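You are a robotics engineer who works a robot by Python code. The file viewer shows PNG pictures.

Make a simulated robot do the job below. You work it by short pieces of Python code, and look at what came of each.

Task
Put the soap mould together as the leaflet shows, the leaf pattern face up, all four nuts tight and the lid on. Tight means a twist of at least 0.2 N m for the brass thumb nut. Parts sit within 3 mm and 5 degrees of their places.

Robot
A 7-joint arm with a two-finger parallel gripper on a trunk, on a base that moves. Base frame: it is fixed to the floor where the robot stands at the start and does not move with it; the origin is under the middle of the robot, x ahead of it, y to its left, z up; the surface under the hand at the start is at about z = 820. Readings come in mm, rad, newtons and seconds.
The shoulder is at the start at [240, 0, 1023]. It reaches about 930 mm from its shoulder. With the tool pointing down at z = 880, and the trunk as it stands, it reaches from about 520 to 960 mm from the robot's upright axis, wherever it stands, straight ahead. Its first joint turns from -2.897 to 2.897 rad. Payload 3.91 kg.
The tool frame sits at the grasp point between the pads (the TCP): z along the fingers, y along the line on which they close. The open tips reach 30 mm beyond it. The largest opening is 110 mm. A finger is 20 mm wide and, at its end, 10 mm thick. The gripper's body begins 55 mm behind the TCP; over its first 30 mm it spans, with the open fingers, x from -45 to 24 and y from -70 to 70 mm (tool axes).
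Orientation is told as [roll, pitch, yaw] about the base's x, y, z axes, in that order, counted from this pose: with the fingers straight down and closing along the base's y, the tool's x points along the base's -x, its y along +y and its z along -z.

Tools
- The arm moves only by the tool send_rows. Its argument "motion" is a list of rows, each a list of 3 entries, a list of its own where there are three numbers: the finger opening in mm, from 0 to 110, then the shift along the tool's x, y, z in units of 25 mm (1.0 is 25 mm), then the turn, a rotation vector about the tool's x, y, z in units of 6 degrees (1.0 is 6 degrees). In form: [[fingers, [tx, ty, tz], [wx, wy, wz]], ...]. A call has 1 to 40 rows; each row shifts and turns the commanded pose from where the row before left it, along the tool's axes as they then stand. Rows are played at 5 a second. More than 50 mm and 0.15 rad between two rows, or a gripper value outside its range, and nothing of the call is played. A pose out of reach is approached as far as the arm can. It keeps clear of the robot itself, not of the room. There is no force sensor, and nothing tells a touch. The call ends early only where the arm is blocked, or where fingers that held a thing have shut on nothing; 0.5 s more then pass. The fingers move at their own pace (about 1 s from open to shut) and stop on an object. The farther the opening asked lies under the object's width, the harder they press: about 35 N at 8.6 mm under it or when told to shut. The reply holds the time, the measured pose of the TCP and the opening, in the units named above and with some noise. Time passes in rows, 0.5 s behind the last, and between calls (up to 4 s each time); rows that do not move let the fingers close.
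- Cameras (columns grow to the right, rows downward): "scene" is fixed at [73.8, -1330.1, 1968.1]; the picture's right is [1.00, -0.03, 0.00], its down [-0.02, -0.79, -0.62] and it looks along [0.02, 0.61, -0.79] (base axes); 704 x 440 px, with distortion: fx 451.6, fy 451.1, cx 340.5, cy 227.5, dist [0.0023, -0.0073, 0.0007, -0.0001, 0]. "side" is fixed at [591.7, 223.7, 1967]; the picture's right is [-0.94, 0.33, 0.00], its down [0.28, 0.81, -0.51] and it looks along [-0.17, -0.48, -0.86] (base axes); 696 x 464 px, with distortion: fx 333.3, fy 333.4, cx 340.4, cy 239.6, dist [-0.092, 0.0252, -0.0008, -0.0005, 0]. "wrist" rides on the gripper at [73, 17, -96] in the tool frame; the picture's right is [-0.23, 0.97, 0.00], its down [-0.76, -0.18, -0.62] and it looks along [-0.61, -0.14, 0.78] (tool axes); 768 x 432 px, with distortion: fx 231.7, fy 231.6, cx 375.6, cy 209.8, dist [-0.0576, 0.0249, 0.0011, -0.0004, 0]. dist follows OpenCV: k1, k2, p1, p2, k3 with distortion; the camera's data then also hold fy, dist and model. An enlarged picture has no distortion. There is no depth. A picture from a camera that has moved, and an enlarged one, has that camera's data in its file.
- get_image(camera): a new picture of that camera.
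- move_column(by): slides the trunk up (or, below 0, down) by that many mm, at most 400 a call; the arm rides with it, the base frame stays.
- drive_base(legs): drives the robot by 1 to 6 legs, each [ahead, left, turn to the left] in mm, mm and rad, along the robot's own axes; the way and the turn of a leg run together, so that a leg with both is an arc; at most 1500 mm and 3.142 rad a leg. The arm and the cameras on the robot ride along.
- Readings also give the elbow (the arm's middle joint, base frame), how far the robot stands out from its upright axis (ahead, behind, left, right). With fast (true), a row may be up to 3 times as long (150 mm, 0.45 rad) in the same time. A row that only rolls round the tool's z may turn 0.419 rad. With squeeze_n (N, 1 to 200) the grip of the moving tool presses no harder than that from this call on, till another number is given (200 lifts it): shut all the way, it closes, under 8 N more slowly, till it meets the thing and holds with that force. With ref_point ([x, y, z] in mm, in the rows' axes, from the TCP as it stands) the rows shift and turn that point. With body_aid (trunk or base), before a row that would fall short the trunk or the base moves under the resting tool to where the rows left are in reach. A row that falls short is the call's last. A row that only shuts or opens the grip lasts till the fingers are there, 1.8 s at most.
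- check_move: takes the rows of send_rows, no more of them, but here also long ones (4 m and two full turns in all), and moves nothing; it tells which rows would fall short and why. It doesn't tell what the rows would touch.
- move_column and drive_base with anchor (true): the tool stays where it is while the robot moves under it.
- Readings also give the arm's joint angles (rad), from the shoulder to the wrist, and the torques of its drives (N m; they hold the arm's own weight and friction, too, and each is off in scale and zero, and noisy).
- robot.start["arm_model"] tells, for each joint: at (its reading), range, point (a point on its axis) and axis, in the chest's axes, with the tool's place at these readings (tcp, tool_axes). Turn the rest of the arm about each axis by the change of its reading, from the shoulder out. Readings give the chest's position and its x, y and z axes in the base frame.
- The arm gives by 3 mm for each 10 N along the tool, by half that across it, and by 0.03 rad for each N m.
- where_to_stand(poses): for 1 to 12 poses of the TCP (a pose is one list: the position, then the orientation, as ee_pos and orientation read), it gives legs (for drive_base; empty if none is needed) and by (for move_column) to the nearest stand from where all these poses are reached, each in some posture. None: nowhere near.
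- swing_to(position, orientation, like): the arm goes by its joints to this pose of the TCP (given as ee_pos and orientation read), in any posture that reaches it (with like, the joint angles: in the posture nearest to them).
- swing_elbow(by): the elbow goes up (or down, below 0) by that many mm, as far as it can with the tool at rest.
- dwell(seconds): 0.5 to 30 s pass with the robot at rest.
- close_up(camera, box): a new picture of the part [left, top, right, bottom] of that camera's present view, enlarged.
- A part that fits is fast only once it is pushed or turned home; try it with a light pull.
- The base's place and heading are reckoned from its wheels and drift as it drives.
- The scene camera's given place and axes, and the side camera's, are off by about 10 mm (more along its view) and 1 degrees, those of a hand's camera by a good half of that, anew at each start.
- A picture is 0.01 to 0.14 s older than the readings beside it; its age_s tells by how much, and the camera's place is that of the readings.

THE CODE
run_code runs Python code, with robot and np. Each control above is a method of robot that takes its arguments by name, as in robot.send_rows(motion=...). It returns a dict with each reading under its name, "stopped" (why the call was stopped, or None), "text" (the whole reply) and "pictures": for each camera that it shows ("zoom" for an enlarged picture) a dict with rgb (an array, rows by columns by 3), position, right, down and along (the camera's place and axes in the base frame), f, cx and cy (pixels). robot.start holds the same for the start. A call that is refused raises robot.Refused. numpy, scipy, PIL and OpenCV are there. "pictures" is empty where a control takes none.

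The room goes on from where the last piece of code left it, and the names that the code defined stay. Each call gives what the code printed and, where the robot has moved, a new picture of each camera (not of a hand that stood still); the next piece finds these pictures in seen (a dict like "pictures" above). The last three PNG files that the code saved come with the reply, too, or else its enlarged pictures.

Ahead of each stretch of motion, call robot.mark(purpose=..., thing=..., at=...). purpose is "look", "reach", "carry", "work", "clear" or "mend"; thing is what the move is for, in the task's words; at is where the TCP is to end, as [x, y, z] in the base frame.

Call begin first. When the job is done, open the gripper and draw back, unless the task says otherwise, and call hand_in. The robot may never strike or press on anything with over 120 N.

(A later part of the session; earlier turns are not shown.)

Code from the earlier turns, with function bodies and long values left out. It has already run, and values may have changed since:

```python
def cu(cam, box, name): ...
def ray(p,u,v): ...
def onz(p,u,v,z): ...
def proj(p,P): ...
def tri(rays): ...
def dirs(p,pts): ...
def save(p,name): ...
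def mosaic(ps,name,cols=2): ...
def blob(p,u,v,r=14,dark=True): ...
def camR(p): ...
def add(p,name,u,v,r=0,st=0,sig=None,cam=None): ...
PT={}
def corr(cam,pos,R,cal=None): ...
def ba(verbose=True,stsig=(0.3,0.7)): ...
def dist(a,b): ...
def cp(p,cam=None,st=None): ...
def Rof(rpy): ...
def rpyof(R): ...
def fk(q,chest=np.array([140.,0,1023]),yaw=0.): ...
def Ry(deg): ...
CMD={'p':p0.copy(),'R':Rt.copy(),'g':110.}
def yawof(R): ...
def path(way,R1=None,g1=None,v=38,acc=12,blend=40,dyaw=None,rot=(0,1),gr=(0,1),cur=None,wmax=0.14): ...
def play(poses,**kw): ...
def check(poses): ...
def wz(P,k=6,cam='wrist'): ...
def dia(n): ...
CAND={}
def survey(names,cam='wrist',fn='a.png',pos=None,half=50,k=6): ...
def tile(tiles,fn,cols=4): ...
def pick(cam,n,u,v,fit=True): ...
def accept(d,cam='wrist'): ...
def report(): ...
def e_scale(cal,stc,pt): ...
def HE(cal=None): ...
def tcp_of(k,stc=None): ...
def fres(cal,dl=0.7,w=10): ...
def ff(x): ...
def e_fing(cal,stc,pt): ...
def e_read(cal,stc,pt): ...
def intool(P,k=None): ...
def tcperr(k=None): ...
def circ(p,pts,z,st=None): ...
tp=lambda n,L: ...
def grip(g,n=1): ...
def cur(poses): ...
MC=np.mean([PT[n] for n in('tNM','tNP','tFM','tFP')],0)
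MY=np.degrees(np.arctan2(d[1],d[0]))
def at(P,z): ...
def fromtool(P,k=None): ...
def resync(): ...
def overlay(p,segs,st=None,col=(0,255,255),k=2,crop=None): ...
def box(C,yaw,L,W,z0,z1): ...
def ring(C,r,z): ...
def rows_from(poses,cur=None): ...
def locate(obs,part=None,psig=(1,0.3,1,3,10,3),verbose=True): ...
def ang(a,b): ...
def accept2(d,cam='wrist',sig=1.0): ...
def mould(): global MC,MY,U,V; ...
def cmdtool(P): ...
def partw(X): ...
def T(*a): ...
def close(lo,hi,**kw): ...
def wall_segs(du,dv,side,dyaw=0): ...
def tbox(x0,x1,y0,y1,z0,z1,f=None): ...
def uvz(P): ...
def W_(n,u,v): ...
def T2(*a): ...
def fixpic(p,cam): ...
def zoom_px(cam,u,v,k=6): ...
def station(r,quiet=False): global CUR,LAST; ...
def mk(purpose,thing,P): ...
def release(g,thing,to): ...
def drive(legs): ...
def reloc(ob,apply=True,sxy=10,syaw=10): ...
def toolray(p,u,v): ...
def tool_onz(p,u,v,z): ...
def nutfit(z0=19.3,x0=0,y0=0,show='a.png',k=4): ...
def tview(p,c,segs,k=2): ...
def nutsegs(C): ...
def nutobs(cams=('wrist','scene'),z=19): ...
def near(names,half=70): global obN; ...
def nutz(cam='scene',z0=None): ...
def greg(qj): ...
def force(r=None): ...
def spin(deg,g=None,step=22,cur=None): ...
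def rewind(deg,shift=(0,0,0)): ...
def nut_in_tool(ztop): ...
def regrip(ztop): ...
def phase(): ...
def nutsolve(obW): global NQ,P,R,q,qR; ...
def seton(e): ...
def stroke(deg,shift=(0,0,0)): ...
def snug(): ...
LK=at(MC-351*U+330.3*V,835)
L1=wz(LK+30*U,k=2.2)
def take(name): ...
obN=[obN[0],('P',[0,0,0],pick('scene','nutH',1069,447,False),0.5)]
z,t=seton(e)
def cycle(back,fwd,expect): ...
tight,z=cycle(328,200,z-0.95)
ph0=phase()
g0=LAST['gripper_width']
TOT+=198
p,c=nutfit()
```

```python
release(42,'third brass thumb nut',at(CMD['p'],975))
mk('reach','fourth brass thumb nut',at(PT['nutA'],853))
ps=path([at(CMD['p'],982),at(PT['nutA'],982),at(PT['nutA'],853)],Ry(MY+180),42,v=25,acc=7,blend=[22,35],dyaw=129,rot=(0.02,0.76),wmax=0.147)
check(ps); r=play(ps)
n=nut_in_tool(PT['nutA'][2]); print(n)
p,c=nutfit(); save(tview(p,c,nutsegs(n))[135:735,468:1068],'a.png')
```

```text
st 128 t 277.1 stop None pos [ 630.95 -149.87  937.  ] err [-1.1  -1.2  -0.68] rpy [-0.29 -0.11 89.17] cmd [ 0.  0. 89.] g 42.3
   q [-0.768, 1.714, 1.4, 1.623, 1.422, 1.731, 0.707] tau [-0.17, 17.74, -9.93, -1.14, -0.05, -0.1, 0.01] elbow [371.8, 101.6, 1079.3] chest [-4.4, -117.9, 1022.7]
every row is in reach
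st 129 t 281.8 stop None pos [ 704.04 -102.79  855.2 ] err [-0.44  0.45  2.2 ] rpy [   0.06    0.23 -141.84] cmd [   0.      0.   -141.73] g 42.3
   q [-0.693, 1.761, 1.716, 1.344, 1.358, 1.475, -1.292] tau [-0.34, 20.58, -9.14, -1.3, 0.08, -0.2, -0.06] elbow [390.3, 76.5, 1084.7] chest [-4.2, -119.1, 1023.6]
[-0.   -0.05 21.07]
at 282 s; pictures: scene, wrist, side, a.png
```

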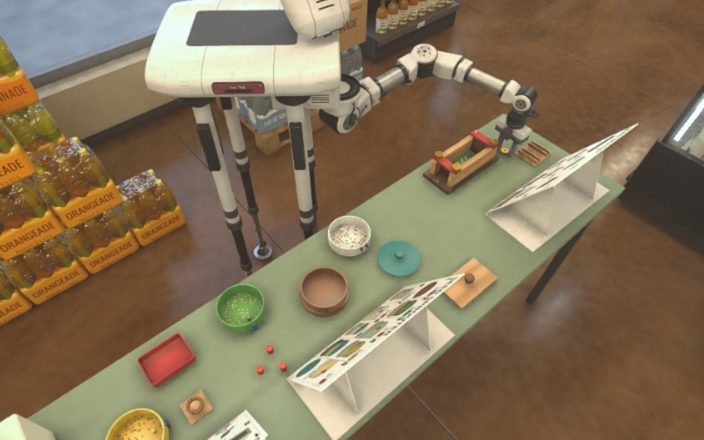

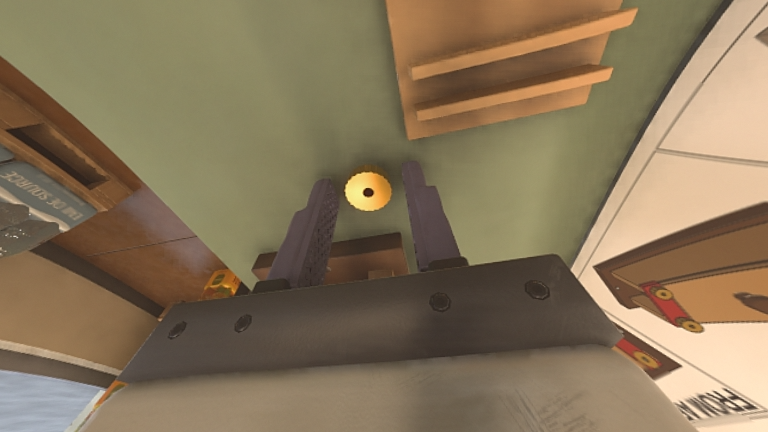

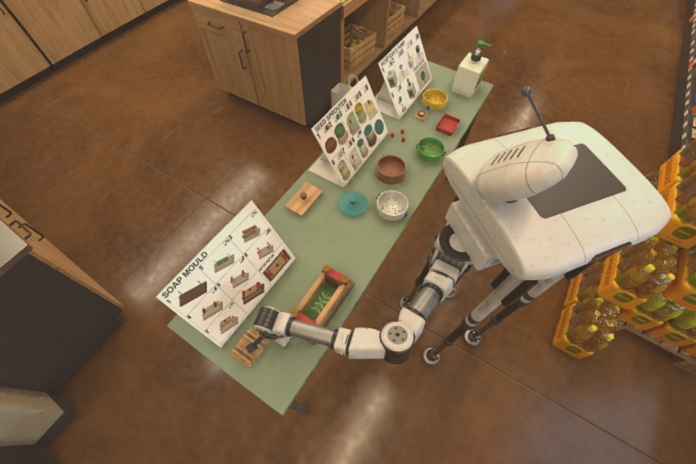

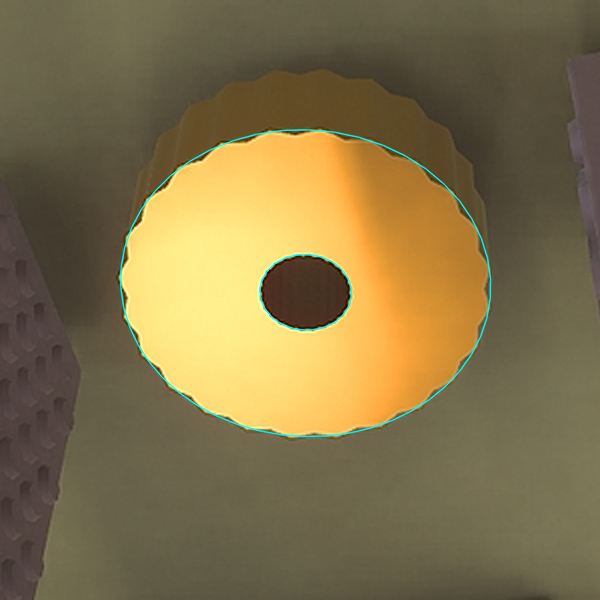

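```python
take('nutA')
STUD='tNP'; NQ=np.array([0,0,19.])
mk('carry','fourth brass thumb nut',at(PT[STUD],940))
ps=path([at(CMD['p'],982),at(PT[STUD],982),at(PT[STUD],956)],Ry(296),v=30,acc=8,blend=[40,20],dyaw=78,rot=(0.2,0.96),wmax=0.147)
check(ps); r=play(ps)
near(['tFP','pinM','pinP','scrP','tFM','tNM'])
```

```text
nut in tool [ 0.   -0.05 21.07]
st 130 t 282.8 stop None pos [ 705.24 -103.29  853.  ] err [ 0.8  -0.09  1.5 ] rpy [   0.06    0.23 -141.84] cmd [   0.      0.   -141.73] g 25.5
   q [-0.693, 1.758, 1.717, 1.346, 1.36, 1.471, -1.293] tau [0.13, 20.64, -9.41, -1.46, -0.07, -0.03, 0.1] elbow [386.9, 82.7, 1084.6] chest [-4.2, -119.1, 1023.6]
every row is in reach
st 131 t 286.2 stop None pos [584.   -87.78 955.  ] err [ 0.31  0.6  -1.  ] rpy [  0.23   0.   -64.03] cmd [  0.   0. -64.] g 25.5
   q [-1.011, 1.95, 1.511, 1.789, 1.192, 1.543, -2.808] tau [0.51, 15.33, -9.13, -3.17, 0.03, -0.11, 0.06] elbow [303.7, 145.9, 1156.5] chest [-3.9, -119.0, 1022.0]
at 286 s; pictures: scene, wrist, side, a.png
```

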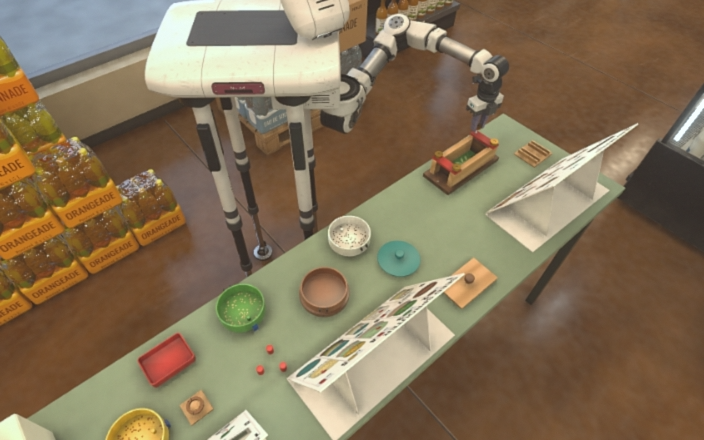

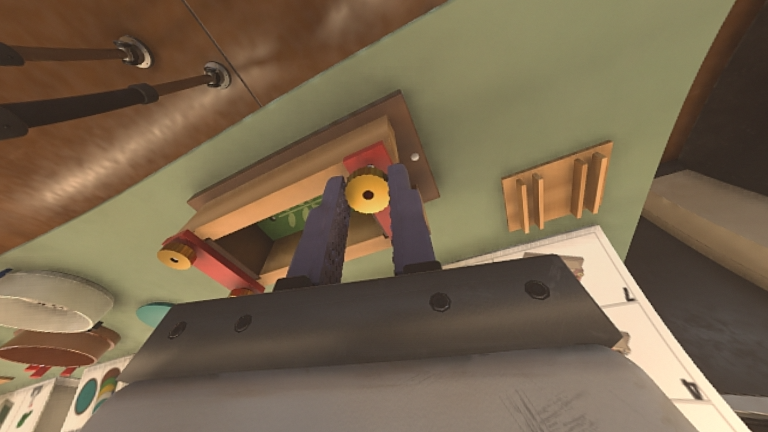

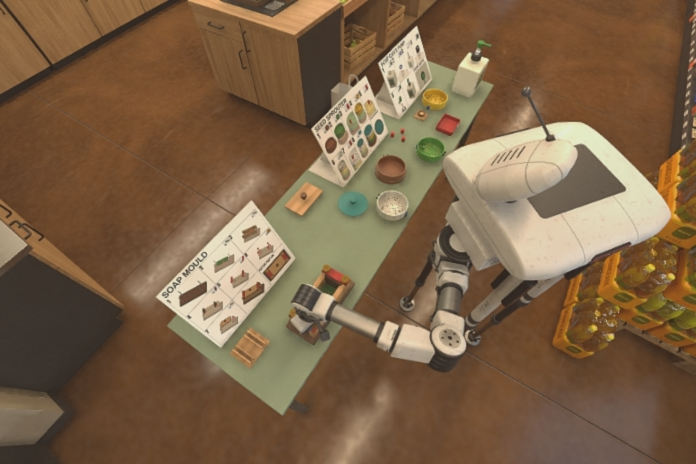

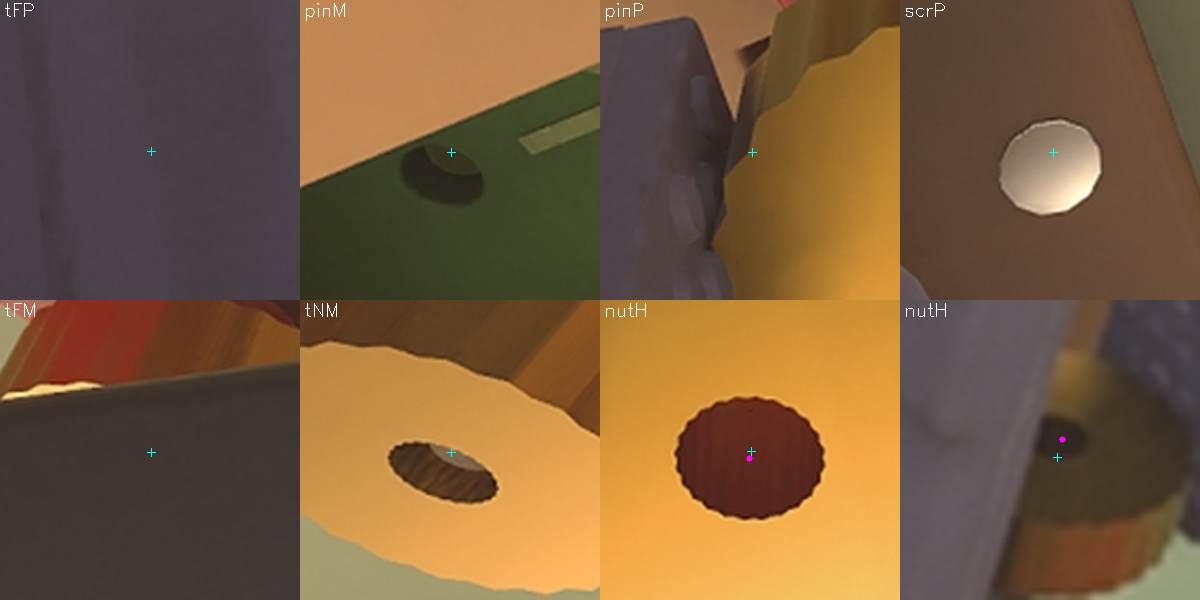

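```python
obN=[obN[0],('P',[0,0,0],pick('scene','nutH',1055,436,False),0.5)]
e=nutsolve([W_('scrP',1050,167),('W',at(PT['tNM'],919.35),pick('wrist','tNM',443,473,False)),('W',PT['pinM'],pick('wrist','pinM',453,157,False),2)])
```

```text
res [-0.4, -0.3, 0.1, 0.5, 0.5, -0.3, 0.0, -0.0, -0.0, 0.1]
tcp [583.42 -88.37 955.6 ] -cmd [-0.27  0.01 -0.4 ] rpy [  0.13   0.04 -63.89] +- [0.25 0.23 0.3  1.9  1.55 1.17]
part in tool [ 0.2  -0.   18.18] [0. 0. 0.] | world [583.36 -88.17 937.42] [  0.13   0.04 -63.89]
nut bottom - tip [-0.3   0.24  5.81]
at 286 s; pictures: b.png
```

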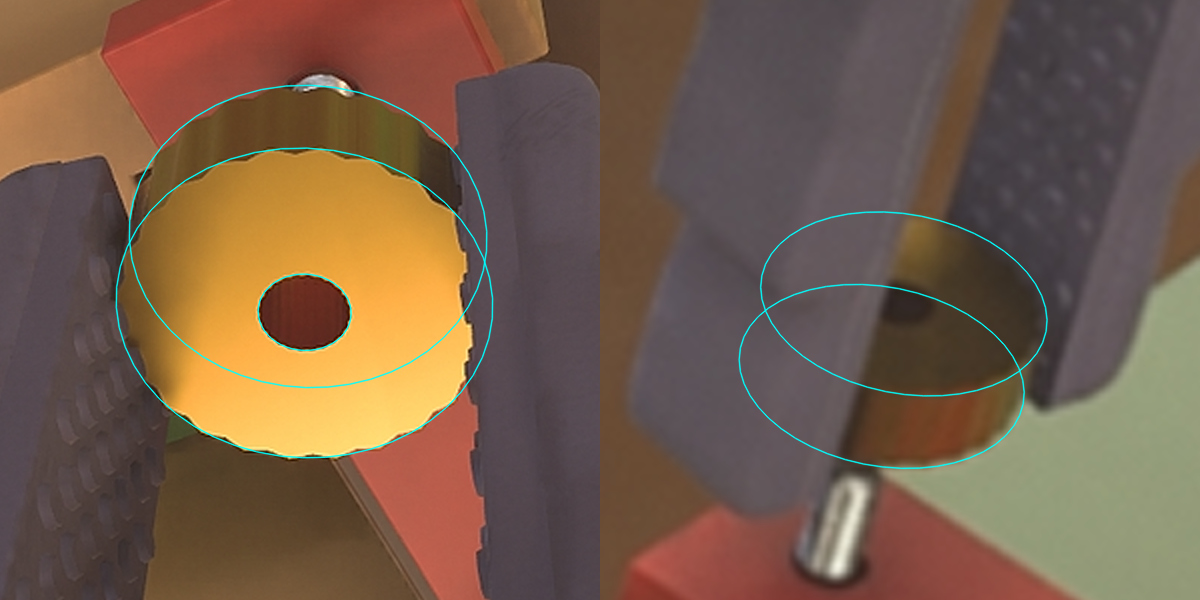

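```python
z,t=seton(e); tile(t,'a.png')
assert abs(z-923.2)<1.3 and force()[0][2]>-12
mk('work','fourth brass thumb nut',CMD['p'])
tight=stroke(328,at(CMD['R']@NQ,0)+at(np.clip(-0.13*force()[0],-1,1),0)); TOT=328
ob,t2=nutobs(('wrist',),NQ[2]); tile(t+t2,'a.png')
```

```text
st 132 t 287.5 stop None pos [583.1  -88.48 941.4 ] err [-0.89  0.14  1.12] rpy [  0.17  -0.06 -64.09] cmd [  0.   0. -64.] g 25.8
   q [-1.007, 1.934, 1.534, 1.801, 1.211, 1.522, -2.813] tau [0.58, 15.33, -7.78, -1.74, -0.12, -0.33, -0.07] elbow [305.6, 146.2, 1154.3] chest [-4.1, -118.9, 1022.0]
(array([ 0.4, -1. , -3.6]), np.float64(-0.06))
nut top z 923.26 (above seat 3.76) miss 1.10 in tool [ 0.52  0.05 18.18]
st 133 t 291.1 stop None pos [584.6  -87.98 939.7 ] err [0.75 0.34 0.37] rpy [  0.    -0.46 -32.06] cmd [  0.   0. -32.] g 25.7
   q [-0.979, 1.693, 1.353, 1.803, 1.4, 1.747, 2.85] tau [-0.55, 16.09, -8.49, -0.39, -0.03, -0.1, -0.06] elbow [322.0, 157.3, 1072.7] chest [-4.1, -119.0, 1022.5]
   force [-0.1  0.1 -2.3] twist -0.05
at 291 s; pictures: scene, wrist, side, a.png
```

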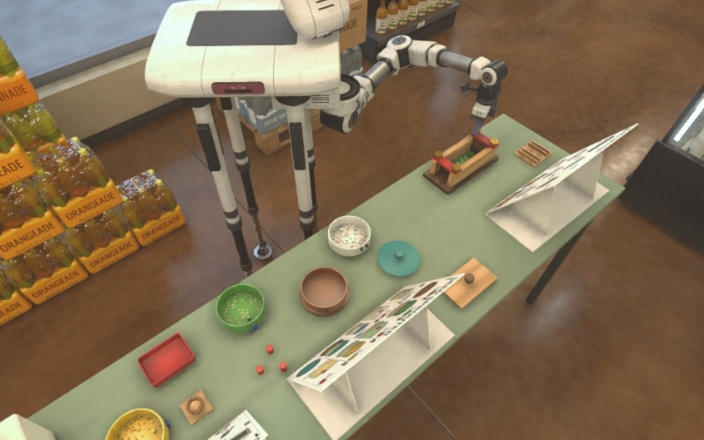

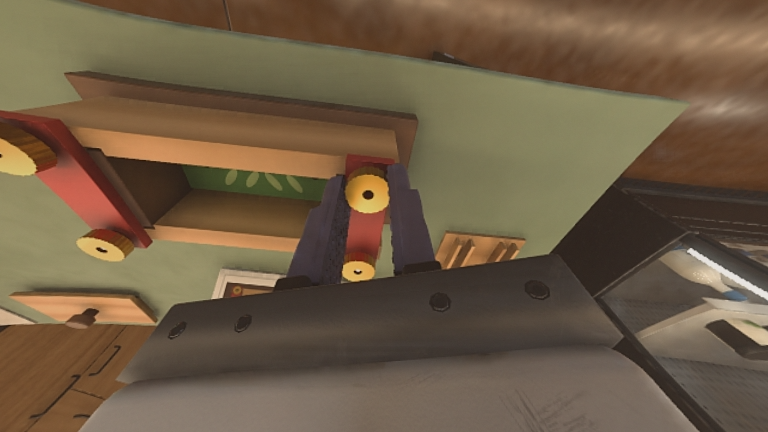

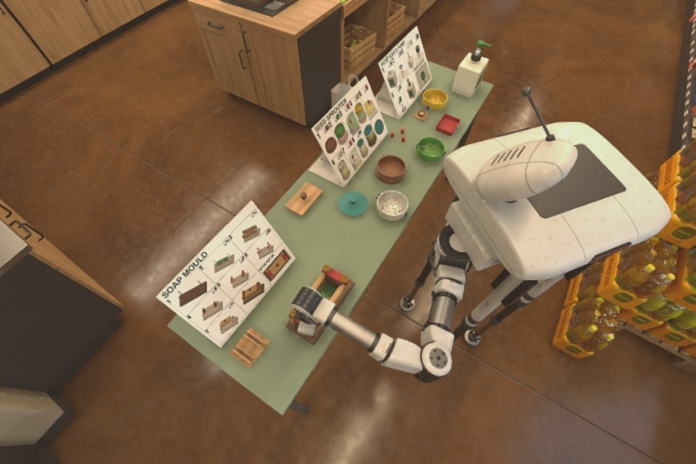

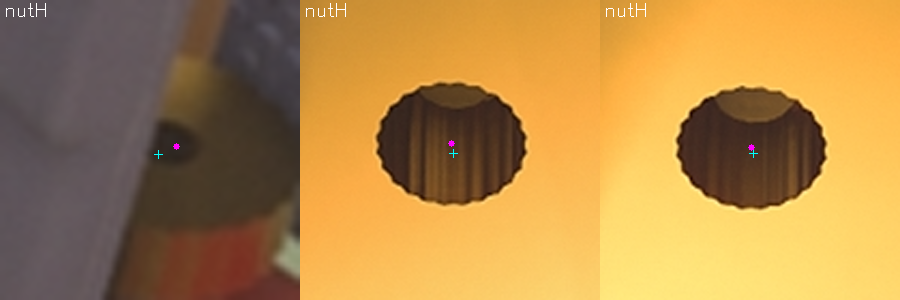

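```python
def cycle(back,fwd,expect):
    F=force()[0]; sh=np.clip(-0.13*F[:2],-1.2,1.2)
    rewind(back,(sh[0],sh[1],expect+18.4-CMD['p'][2]))
    t=survey(['nutH'],'scene','a.png',{'nutH':at(PT[STUD],expect)},half=25)
    p,x0,y0,rad,s_=CAND[('scene','nutH')]; c,ab=blob(p,*proj(cp(p),at(PT[STUD],expect)),rad*1.45+2)
    X,er=tri([ray(cp(p),*c),(PT[STUD],np.array([0,0,1.]))]); z=X[2]; print('nut top',round(z,2),'miss',round(2*er[0],2))
    if er[0]>0.15: z=expect
    assert abs(z-expect)<0.7,('height',z,expect)
    regrip(z); return stroke(fwd),z
NQ=np.array([0,0,19.]); z=923.55
for i in range(3):
    tight,z=cycle(328,328,z-0.95); TOT+=328
    assert not tight
tight,z=cycle(275,200,z-0.95); TOT+=200
print(TOT,phase()); p,c=nutfit(); save(p,'a.png')
```

```text
st 134 t 291.8 stop None pos [583.9  -87.88 939.7 ] err [0.05 0.43 0.37] rpy [  0.    -0.46 -32.18] cmd [  0.   0. -32.] g 38.5
   q [-0.981, 1.693, 1.354, 1.805, 1.401, 1.745, 2.85] tau [-0.32, 16.07, -9.34, -0.62, 0.03, -0.15, -0.06] elbow [322.0, 157.3, 1072.7] chest [-4.1, -119.0, 1022.4]
st 135 t 295.6 stop None pos [584.5  -88.28 939.1 ] err [ 0.64  0.05 -1.9 ] rpy [  0.17   0.06 -63.75] cmd [  0.   0. -64.] g 38.5
   q [-1.009, 1.927, 1.529, 1.803, 1.218, 1.527, -2.822] tau [-0.17, 16.39, -9.12, -2.32, -0.01, -0.15, -0.1] elbow [305.9, 148.5, 1147.5] chest [-4.0, -119.0, 1022.0]
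nut top 922.38 miss 0.19
nut in tool [ 0.43 -0.06 18.07]
st 136 t 296.3 stop None pos [584.6  -88.18 939.2 ] err [ 0.74  0.15 -1.8 ] rpy [  0.29   0.06 -63.75] cmd [  0.   0. -64.] g 25.5
   q [-1.009, 1.927, 1.529, 1.803, 1.218, 1.527, -2.822] tau [-0.18, 15.58, -9.03, -2.45, -0.19, 0.03, -0.01] elbow [305.9, 148.5, 1147.5] chest [-4.0, -119.0, 1022.0]
st 137 t 299.9 stop None pos [583.8  -88.18 939.5 ] err [-0.06  0.15 -0.54] rpy [ -0.11  -0.06 -32.06] cmd [  0.   0. -32.] g 25.4
   q [-0.976, 1.684, 1.347, 1.801, 1.405, 1.759, 2.848] tau [0.4, 16.08, -9.7, -1.54, -0.13, 0.13, -0.02] elbow [325.1, 159.1, 1071.8] chest [-4.4, -118.9, 1022.6]
   force [-0.9  0.2  0.2] twist -0.01
st 138 t 300.7 stop None pos [583.9  -88.28 939.5 ] err [ 0.04  0.05 -0.54] rpy [ -0.11  -0.06 -32.06] cmd [  0.   0. -32.] g 38.7
   q [-0.976, 1.684, 1.347, 1.799, 1.405, 1.759, 2.848] tau [-0.64, 17.42, -9.2, -0.94, -0.03, -0.07, -0.02] elbow [325.1, 159.1, 1071.8] chest [-4.4, -118.9, 1022.5]
st 139 t 304.3 stop None pos [583.8  -88.68 939.  ] err [-0.18 -0.33 -0.83] rpy [  0.29   0.11 -63.98] cmd [  0.   0. -64.] g 38.7
   q [-1.007, 1.97, 1.569, 1.805, 1.185, 1.482, -2.805] tau [0.19, 15.25, -9.11, -3.0, -0.05, -0.1, 0.05] elbow [302.4, 141.7, 1163.0] chest [-4.4, -118.9, 1022.5]
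nut top 921.46 miss 0.24
nut in tool [-0.1  -0.06 18.44]
st 140 t 305.1 stop None pos [583.9  -87.58 939.1 ] err [-0.08  0.77 -0.73] rpy [  0.29   0.11 -63.98] cmd [  0.   0. -64.] g 25.7
   q [-1.007, 1.97, 1.569, 1.805, 1.185, 1.482, -2.803] tau [0.11, 15.62, -8.86, -2.27, -0.12, -0.08, -0.03] elbow [302.4, 141.7, 1163.0] chest [-4.4, -118.9, 1022.5]
st 141 t 308.7 stop None pos [583.9  -87.28 938.8 ] err [-0.08  1.07 -0.07] rpy [ -0.06  -0.11 -32.12] cmd [  0.   0. -32.] g 25.5
   q [-0.983, 1.709, 1.37, 1.801, 1.388, 1.73, 2.855] tau [-1.7, 16.03, -9.31, -1.75, 0.42, 0.46, 0.01] elbow [323.6, 159.0, 1078.6] chest [-4.4, -119.1, 1022.6]
   force [-0.1  3.1 -0.4] twist 0.02
st 142 t 309.5 stop None pos [583.1  -86.48 938.6 ] err [-0.89  1.87 -0.27] rpy [ -0.06  -0.11 -32.12] cmd [  0.   0. -32.] g 37.5
   q [-0.984, 1.709, 1.37, 1.801, 1.388, 1.73, 2.857] tau [0.47, 17.29, -9.29, -0.74, -0.07, -0.19, 0.02] elbow [321.6, 157.0, 1078.2] chest [-4.4, -118.7, 1022.6]
st 143 t 313.3 stop None pos [584.11 -89.38 938.9 ] err [ 0.11 -0.62 -0.01] rpy [  0.23  -0.11 -64.03] cmd [  0.   0. -64.] g 37.5
   q [-1.009, 1.948, 1.552, 1.805, 1.203, 1.499, -2.81] tau [0.02, 15.59, -8.86, -2.55, -0.1, -0.09, -0.07] elbow [301.9, 148.5, 1157.0] chest [-4.5, -118.9, 1022.2]
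nut top 920.69 miss 0.37
nut in tool [-0.08  0.11 18.37]
st 144 t 314.0 stop None pos [584.2  -89.28 938.8 ] err [ 0.21 -0.52 -0.11] rpy [  0.4    0.06 -63.92] cmd [  0.   0. -64.] g 25.7
   q [-1.009, 1.948, 1.552, 1.805, 1.203, 1.499, -2.812] tau [0.26, 16.07, -9.13, -2.56, -0.17, -0.01, -0.05] elbow [301.9, 148.5, 1157.0] chest [-4.4, -118.9, 1022.1]
st 145 t 317.6 stop None pos [583.9  -88.08 939.  ] err [-0.09  0.68  1.04] rpy [ -0.06  -0.11 -31.95] cmd [  0.   0. -32.] g 25.7
   q [-0.979, 1.693, 1.361, 1.805, 1.4, 1.74, 2.848] tau [1.7, 15.57, -10.16, -0.62, -0.36, -0.39, -0.04] elbow [324.2, 156.4, 1074.6] chest [-4.7, -119.0, 1024.4]
   force [-0.2 -2.3 -0. ] twist -0.03
st 146 t 318.7 stop None pos [585.   -88.07 938.6 ] err [1.01 0.68 0.64] rpy [ -0.06  -0.23 -32.01] cmd [  0.   0. -32.] g 37.6
   q [-0.979, 1.693, 1.361, 1.805, 1.401, 1.74, 2.848] tau [0.18, 17.08, -9.38, -1.27, -0.04, -0.11, -0.04] elbow [324.2, 156.4, 1074.6] chest [-4.7, -119.2, 1024.4]
st 147 t 321.9 stop None pos [584.5  -87.98 938.8 ] err [0.48 0.48 0.84] rpy [   0.06    0.23 -116.8 ] cmd [   0.    0. -117.] g 37.6
   q [-1.005, 1.901, 1.52, 1.806, 1.241, 1.541, -1.904] tau [0.37, 16.28, -8.68, -2.72, -0.16, -0.08, 0.05] elbow [308.1, 148.7, 1140.3] chest [-4.9, -119.3, 1024.4]
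nut top 919.54 miss 0.05
nut in tool [ 0.42  0.18 18.81]
st 148 t 322.7 stop None pos [584.7  -87.88 938.6 ] err [0.68 0.58 0.64] rpy [   0.06    0.11 -116.8 ] cmd [   0.    0. -117.] g 25.3
   q [-1.005, 1.901, 1.52, 1.806, 1.241, 1.541, -1.904] tau [0.34, 15.92, -9.11, -2.91, 0.05, -0.04, -0.03] elbow [309.5, 148.0, 1140.1] chest [-4.7, -119.2, 1024.3]
st 149 t 325.3 stop None pos [584.1  -88.68 936.7 ] err [ 0.08 -0.22 -0.68] rpy [-0.17  0.11 43.28] cmd [ 0.  0. 43.] g 26.0
   q [-0.981, 1.702, 1.367, 1.805, 1.393, 1.735, 1.536] tau [0.23, 16.61, -9.39, -1.61, -0.02, 0.06, 0.25] elbow [321.4, 158.7, 1076.2] chest [-4.5, -119.3, 1022.2]
   force [-0.2  0.7  0.1] twist 0.26
1512 (10.55, 24, np.float64(0.103), array([-0.57, -0.26, 19.  ]))
at 325 s; pictures: scene, wrist, side, a.png
```

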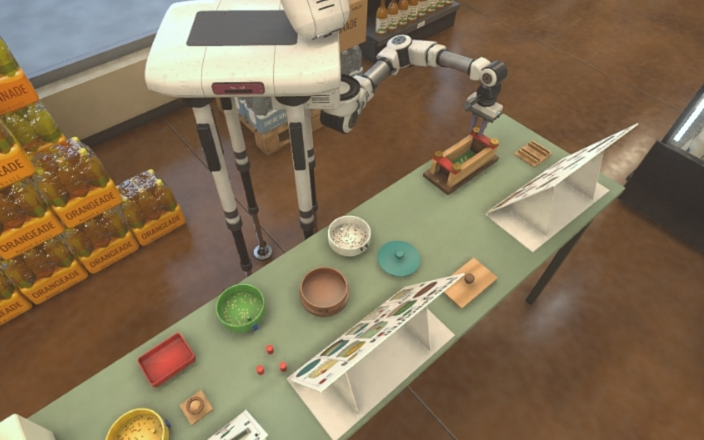

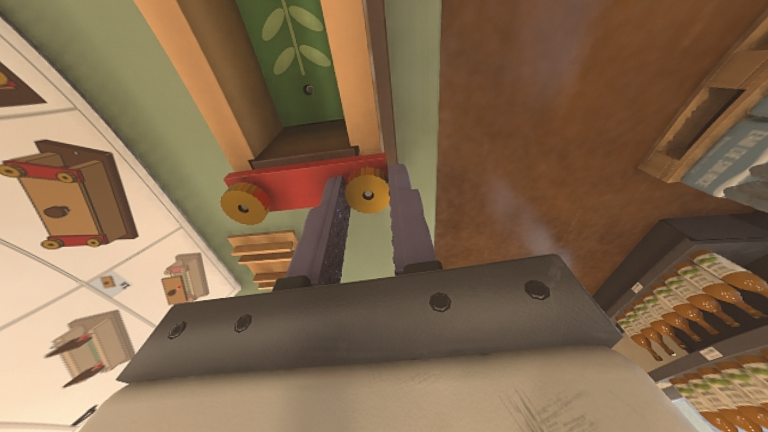

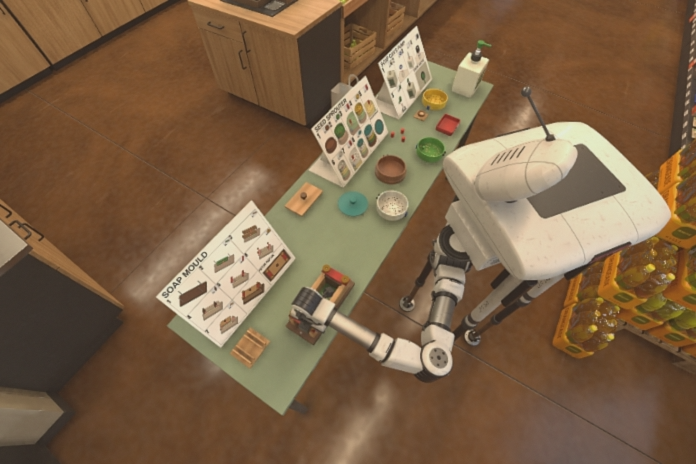

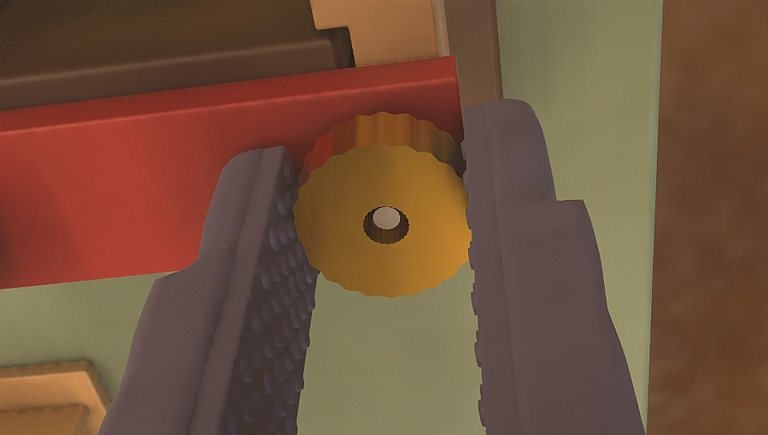

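```python
b=wz(LK,cam='scene'); c=wz(LK,cam='side'); Lb,Lc=b,c
mosaic([b,c],'a.png')
print([uvz(onz(cp(L1,st=L1['st']),*uv,833)) for uv in[(133,111),(222,423),(768,252),(355,0)]])
```

```text
[array([-273.04,  376.49,  833.  ]), array([-272.6,  284.4,  833. ]), array([-396.84,  283.18,  833.  ]), array([-313.14,  375.79,  833.  ])]
at 325 s; pictures: a.png
```

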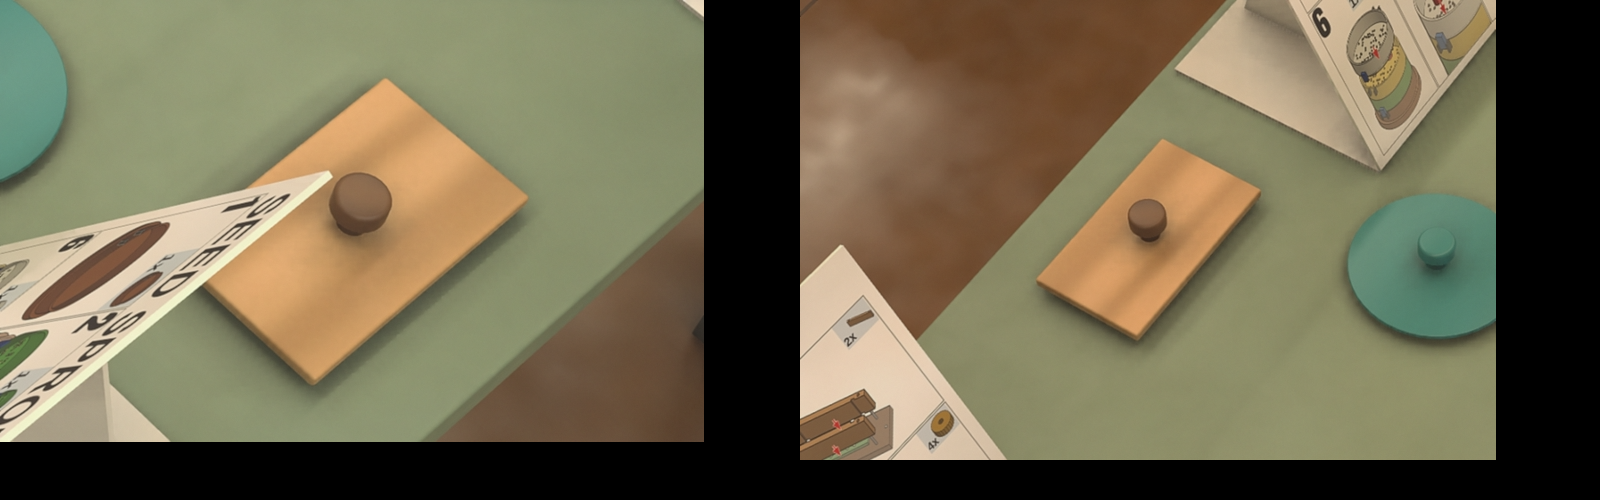

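```python
print(T2((b,386,78),(c,338,335)),T2((b,528,198),(c,237,281)),T2((b,313,380),(c,364,140)),uvz(onz(cp(c),461,190,832)),T2((b,362,197),(c,347,214)))
LC=at(MC-351*U+330*V,832); LY=MY-0.65
def lid_segs(C,yaw,zt): return box(C,yaw,157,92,zt-6,zt)+[ring(C,14,zt+27),ring(C,14,zt+13),ring(C,8,zt)]
segs=lid_segs(LC,LY,832)
tile([overlay(b,segs,k=2,crop=(LC,370)),overlay(c,segs,k=3,crop=(LC,370))],'a.png'); save(overlay(L1,segs,st=L1['st']),'b.png')
```

```text
(array([-272.97,  284.96,  833.54]), np.float64(0.8)) (array([-272.78,  375.39,  831.87]), np.float64(0.5)) (array([-429.92,  374.45,  832.01]), np.float64(0.5)) [-430.09  284.74  832.  ] (array([-351.22,  330.02,  856.96]), np.float64(0.1))
at 325 s; pictures: a.png, b.png
```

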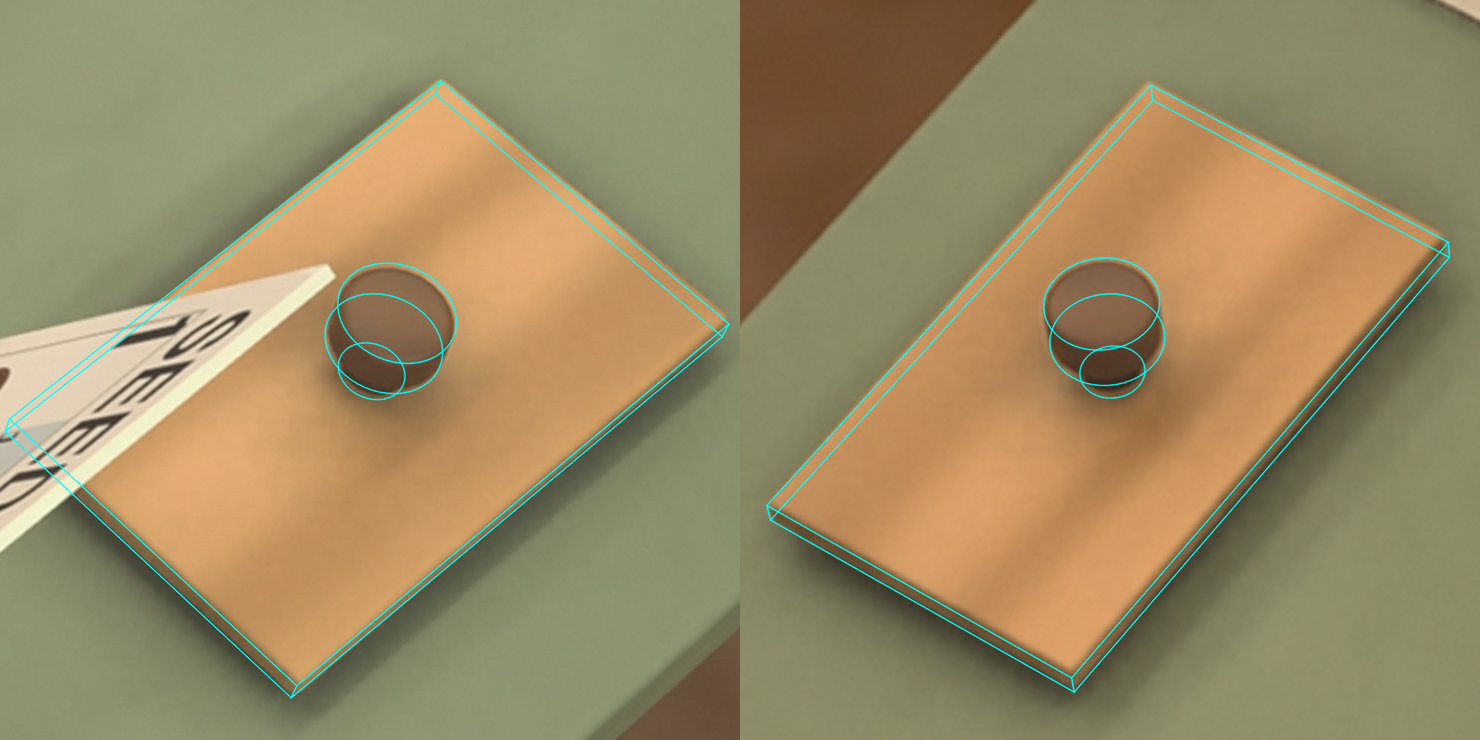

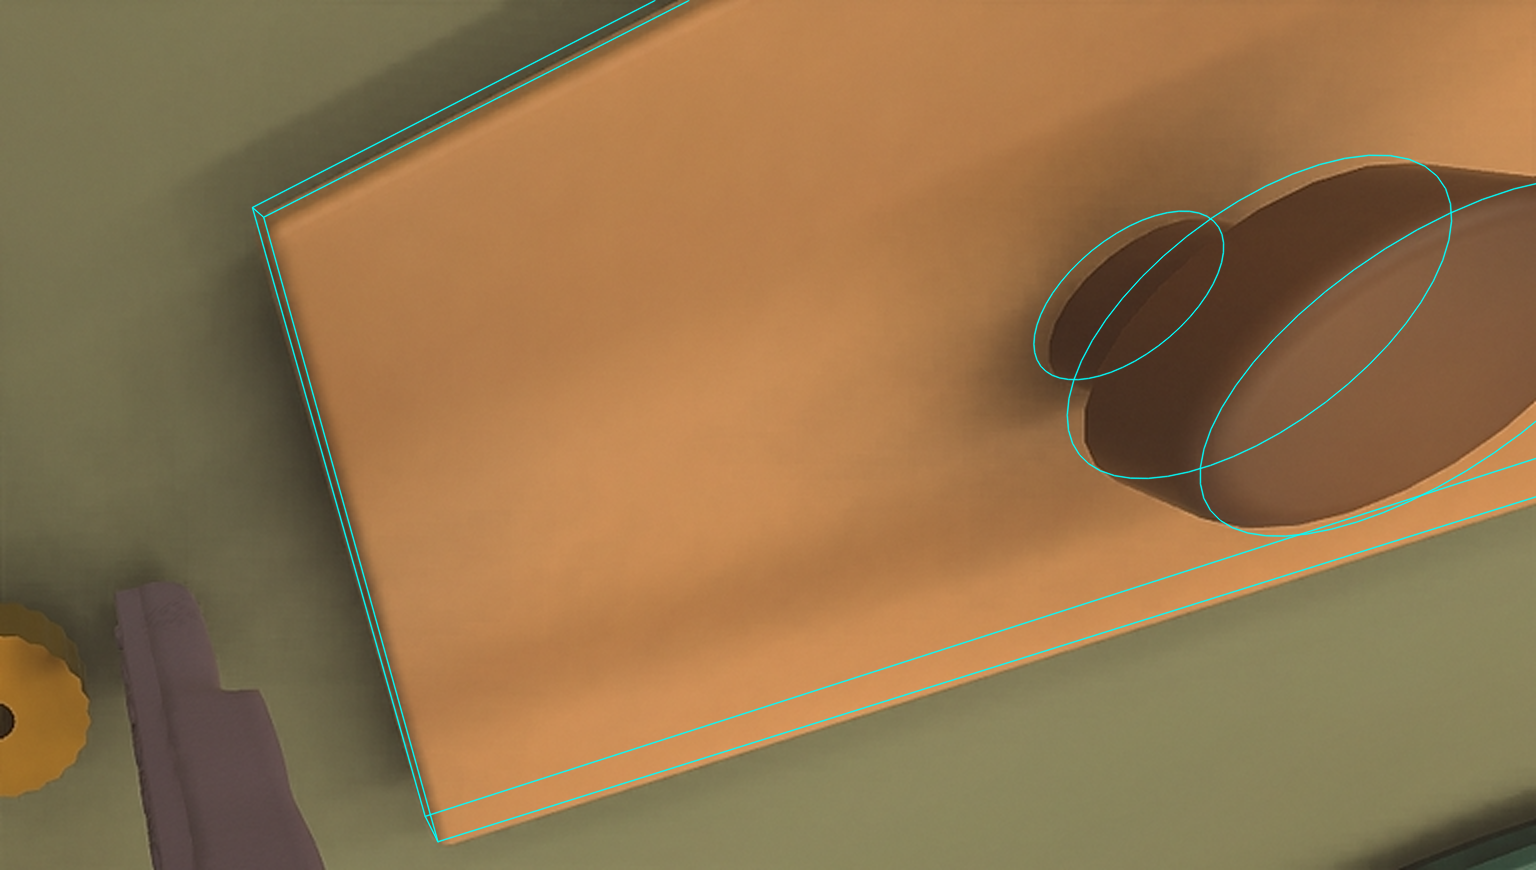

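```python
LC=at(MC-351.4*U+330*V,832.3); LY=MY-0.4
release(44,'fourth brass thumb nut',at(CMD['p'],985))
mk('reach','lid',at(LC,870))
off=np.array([1.7,0.5,0])
ps=path([at(CMD['p'],985),at(MC-330*U+110*V,985),at(LC-off,955),at(LC-off,870)],Ry(LY),44,v=40,acc=8,blend=[22,120,40],rot=(0.1,0.8))
check(ps); r=play(ps)
a=wz(at(LC,845),k=2); save(overlay(a,lid_segs(LC,LY,832.3)),'a.png')
print(intool(LC))
```

```text
st 150 t 325.8 stop None pos [584.1  -88.58 936.8 ] err [ 0.08 -0.12 -0.58] rpy [-0.06  0.11 43.28] cmd [ 0.  0. 43.] g 43.7
   q [-0.981, 1.702, 1.367, 1.803, 1.393, 1.735, 1.538] tau [-0.17, 16.43, -9.52, -1.24, -0.04, -0.14, -0.03] elbow [321.4, 158.7, 1076.2] chest [-4.5, -119.3, 1022.3]
every row is in reach
st 151 t 330.9 stop None pos [ 456.75 -655.68  869.3 ] err [-1.73  0.63 -0.7 ] rpy [-0.06 -0.17 37.95] cmd [ 0.    0.   37.87] g 43.7
   q [0.419, 1.723, 1.66, 1.127, 1.4, 1.557, 0.944] tau [-0.51, 21.79, -8.98, -1.05, -0.04, -0.15, -0.01] elbow [406.7, -295.7, 1072.2] chest [-4.5, -119.3, 1022.0]
[-3.23 -0.91 36.61]
at 331 s; pictures: scene, wrist, side, a.png
```

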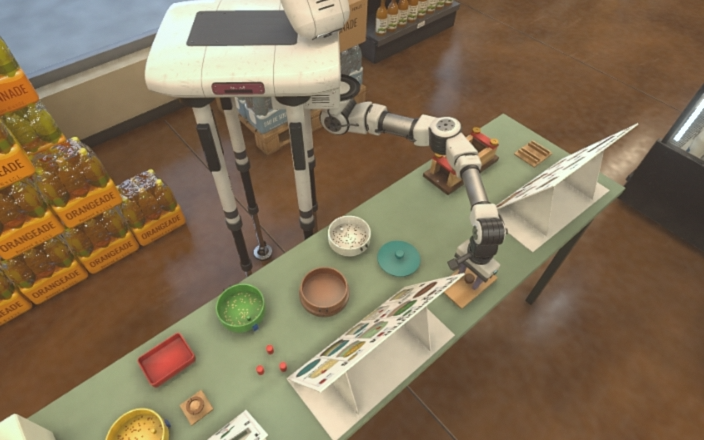

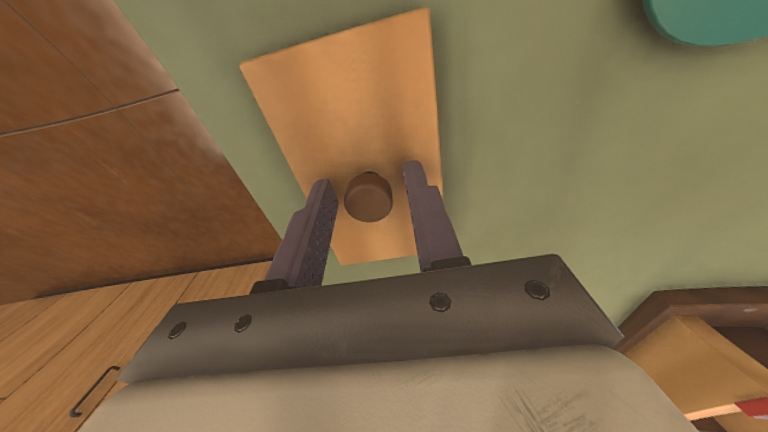

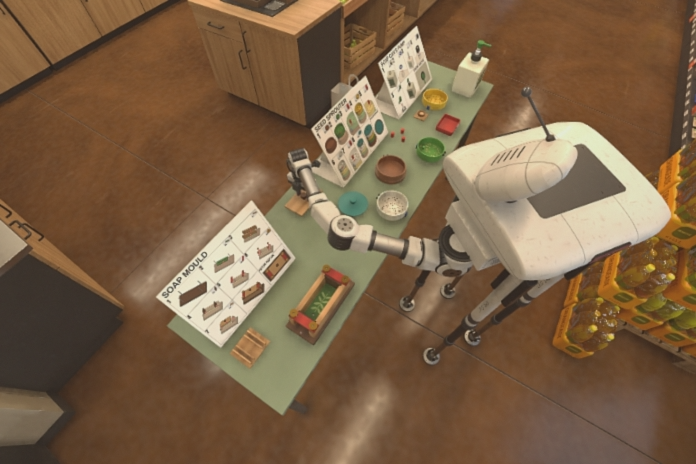

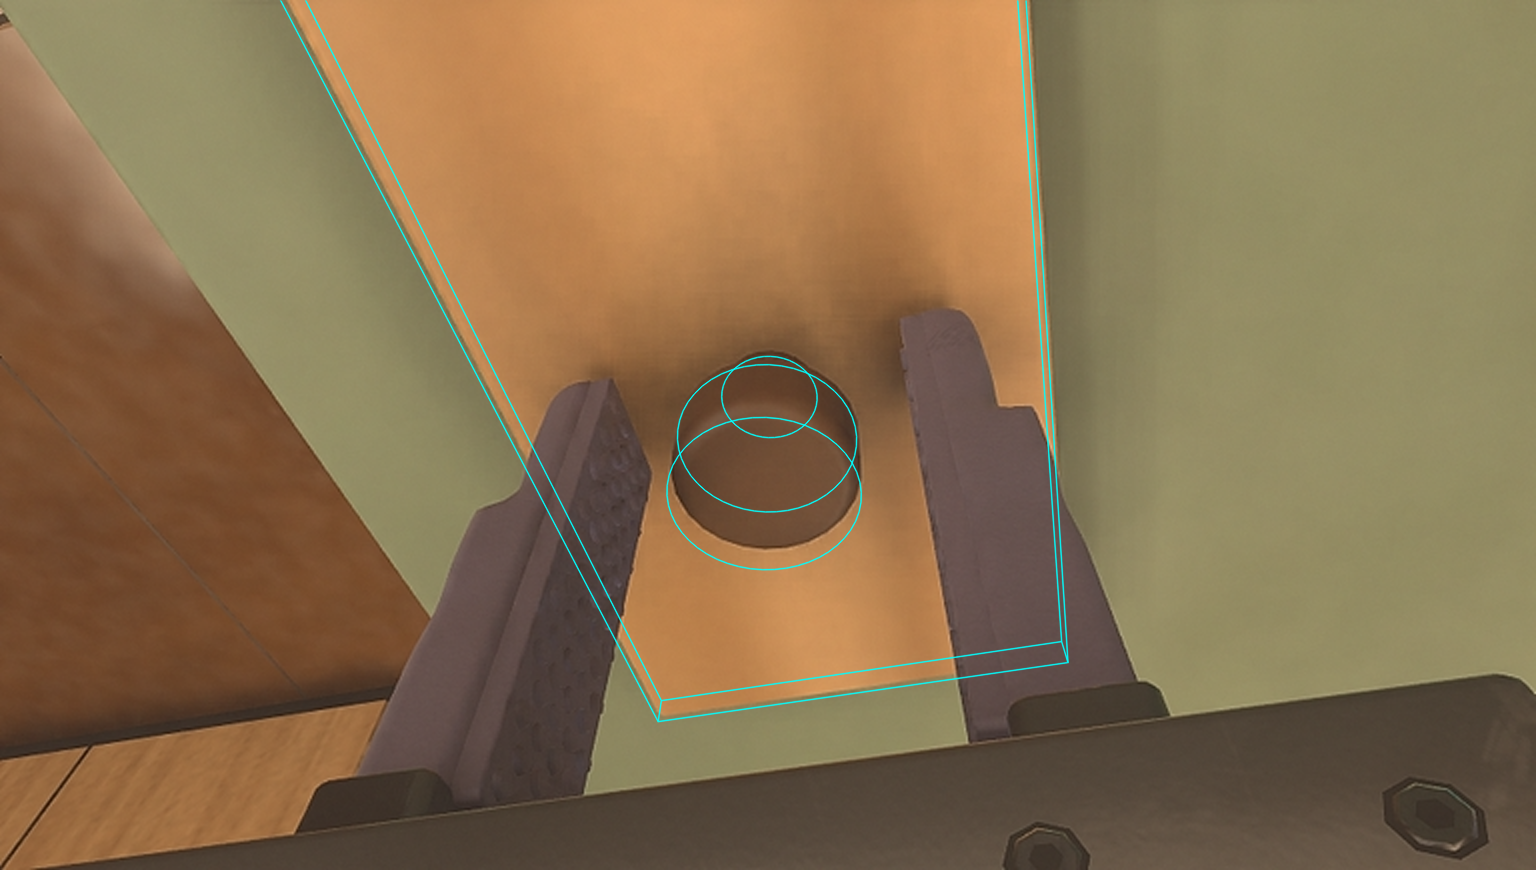

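```python
p_=CMD['p']+CMD['R']@np.array([-1.8,-0.3,0])
r=play([(p_,CMD['R'],38),(p_,CMD['R'],0)])
if r['gripper_width']>30: r=play(grip(0))
assert 23<r['gripper_width']<30
mk('carry','lid',at(MC,941))
ps=path([at(CMD['p'],960),at(MC-310*U+90*V,1002),at(MC,1002),at(MC,976)],Ry(MY),v=36,acc=7,blend=[45,120,20],rot=(0.2,0.8))
check(ps); r=play(ps)
pos={'wc1':fromtool([79,46,37]),'wc2':fromtool([79,-46,37]),'wc3':fromtool([-79,-46,37]),'wc4':fromtool([-79,46,37])}
t=survey(['wc1','wc2','wc3'],'wrist',None,pos,half=100)+survey(['wc1','wc2','wc3','wc4'],'scene',None,pos,half=25)+survey(['wc1','wc2','wc3','wc4'],'side',None,pos,half=25)
tile(t,'a.png')
```

```text
st 152 t 332.1 stop None pos [ 459.55 -656.07  870.6 ] err [-0.53 -0.63  0.6 ] rpy [-0.17 -0.17 37.89] cmd [ 0.    0.   37.87] g 26.6
   q [0.415, 1.723, 1.66, 1.126, 1.4, 1.557, 0.948] tau [-0.71, 22.38, -8.66, -1.37, 0.03, -0.04, -0.04] elbow [406.7, -295.7, 1072.2] chest [-4.5, -119.3, 1022.0]
every row is in reach
st 153 t 337.0 stop None pos [ 533.41 -177.3   976.8 ] err [1.72 1.79 0.8 ] rpy [ 0.   -0.11 38.35] cmd [ 0.    0.   38.27] g 26.6
   q [-0.881, 1.82, 1.319, 1.936, 1.248, 1.709, 1.367] tau [-0.32, 15.13, -9.17, -2.34, -0.08, -0.19, -0.06] elbow [342.8, 124.1, 1119.4] chest [-4.4, -119.3, 1022.6]
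wc1 out
at 337 s; pictures: scene, wrist, side, a.png
```

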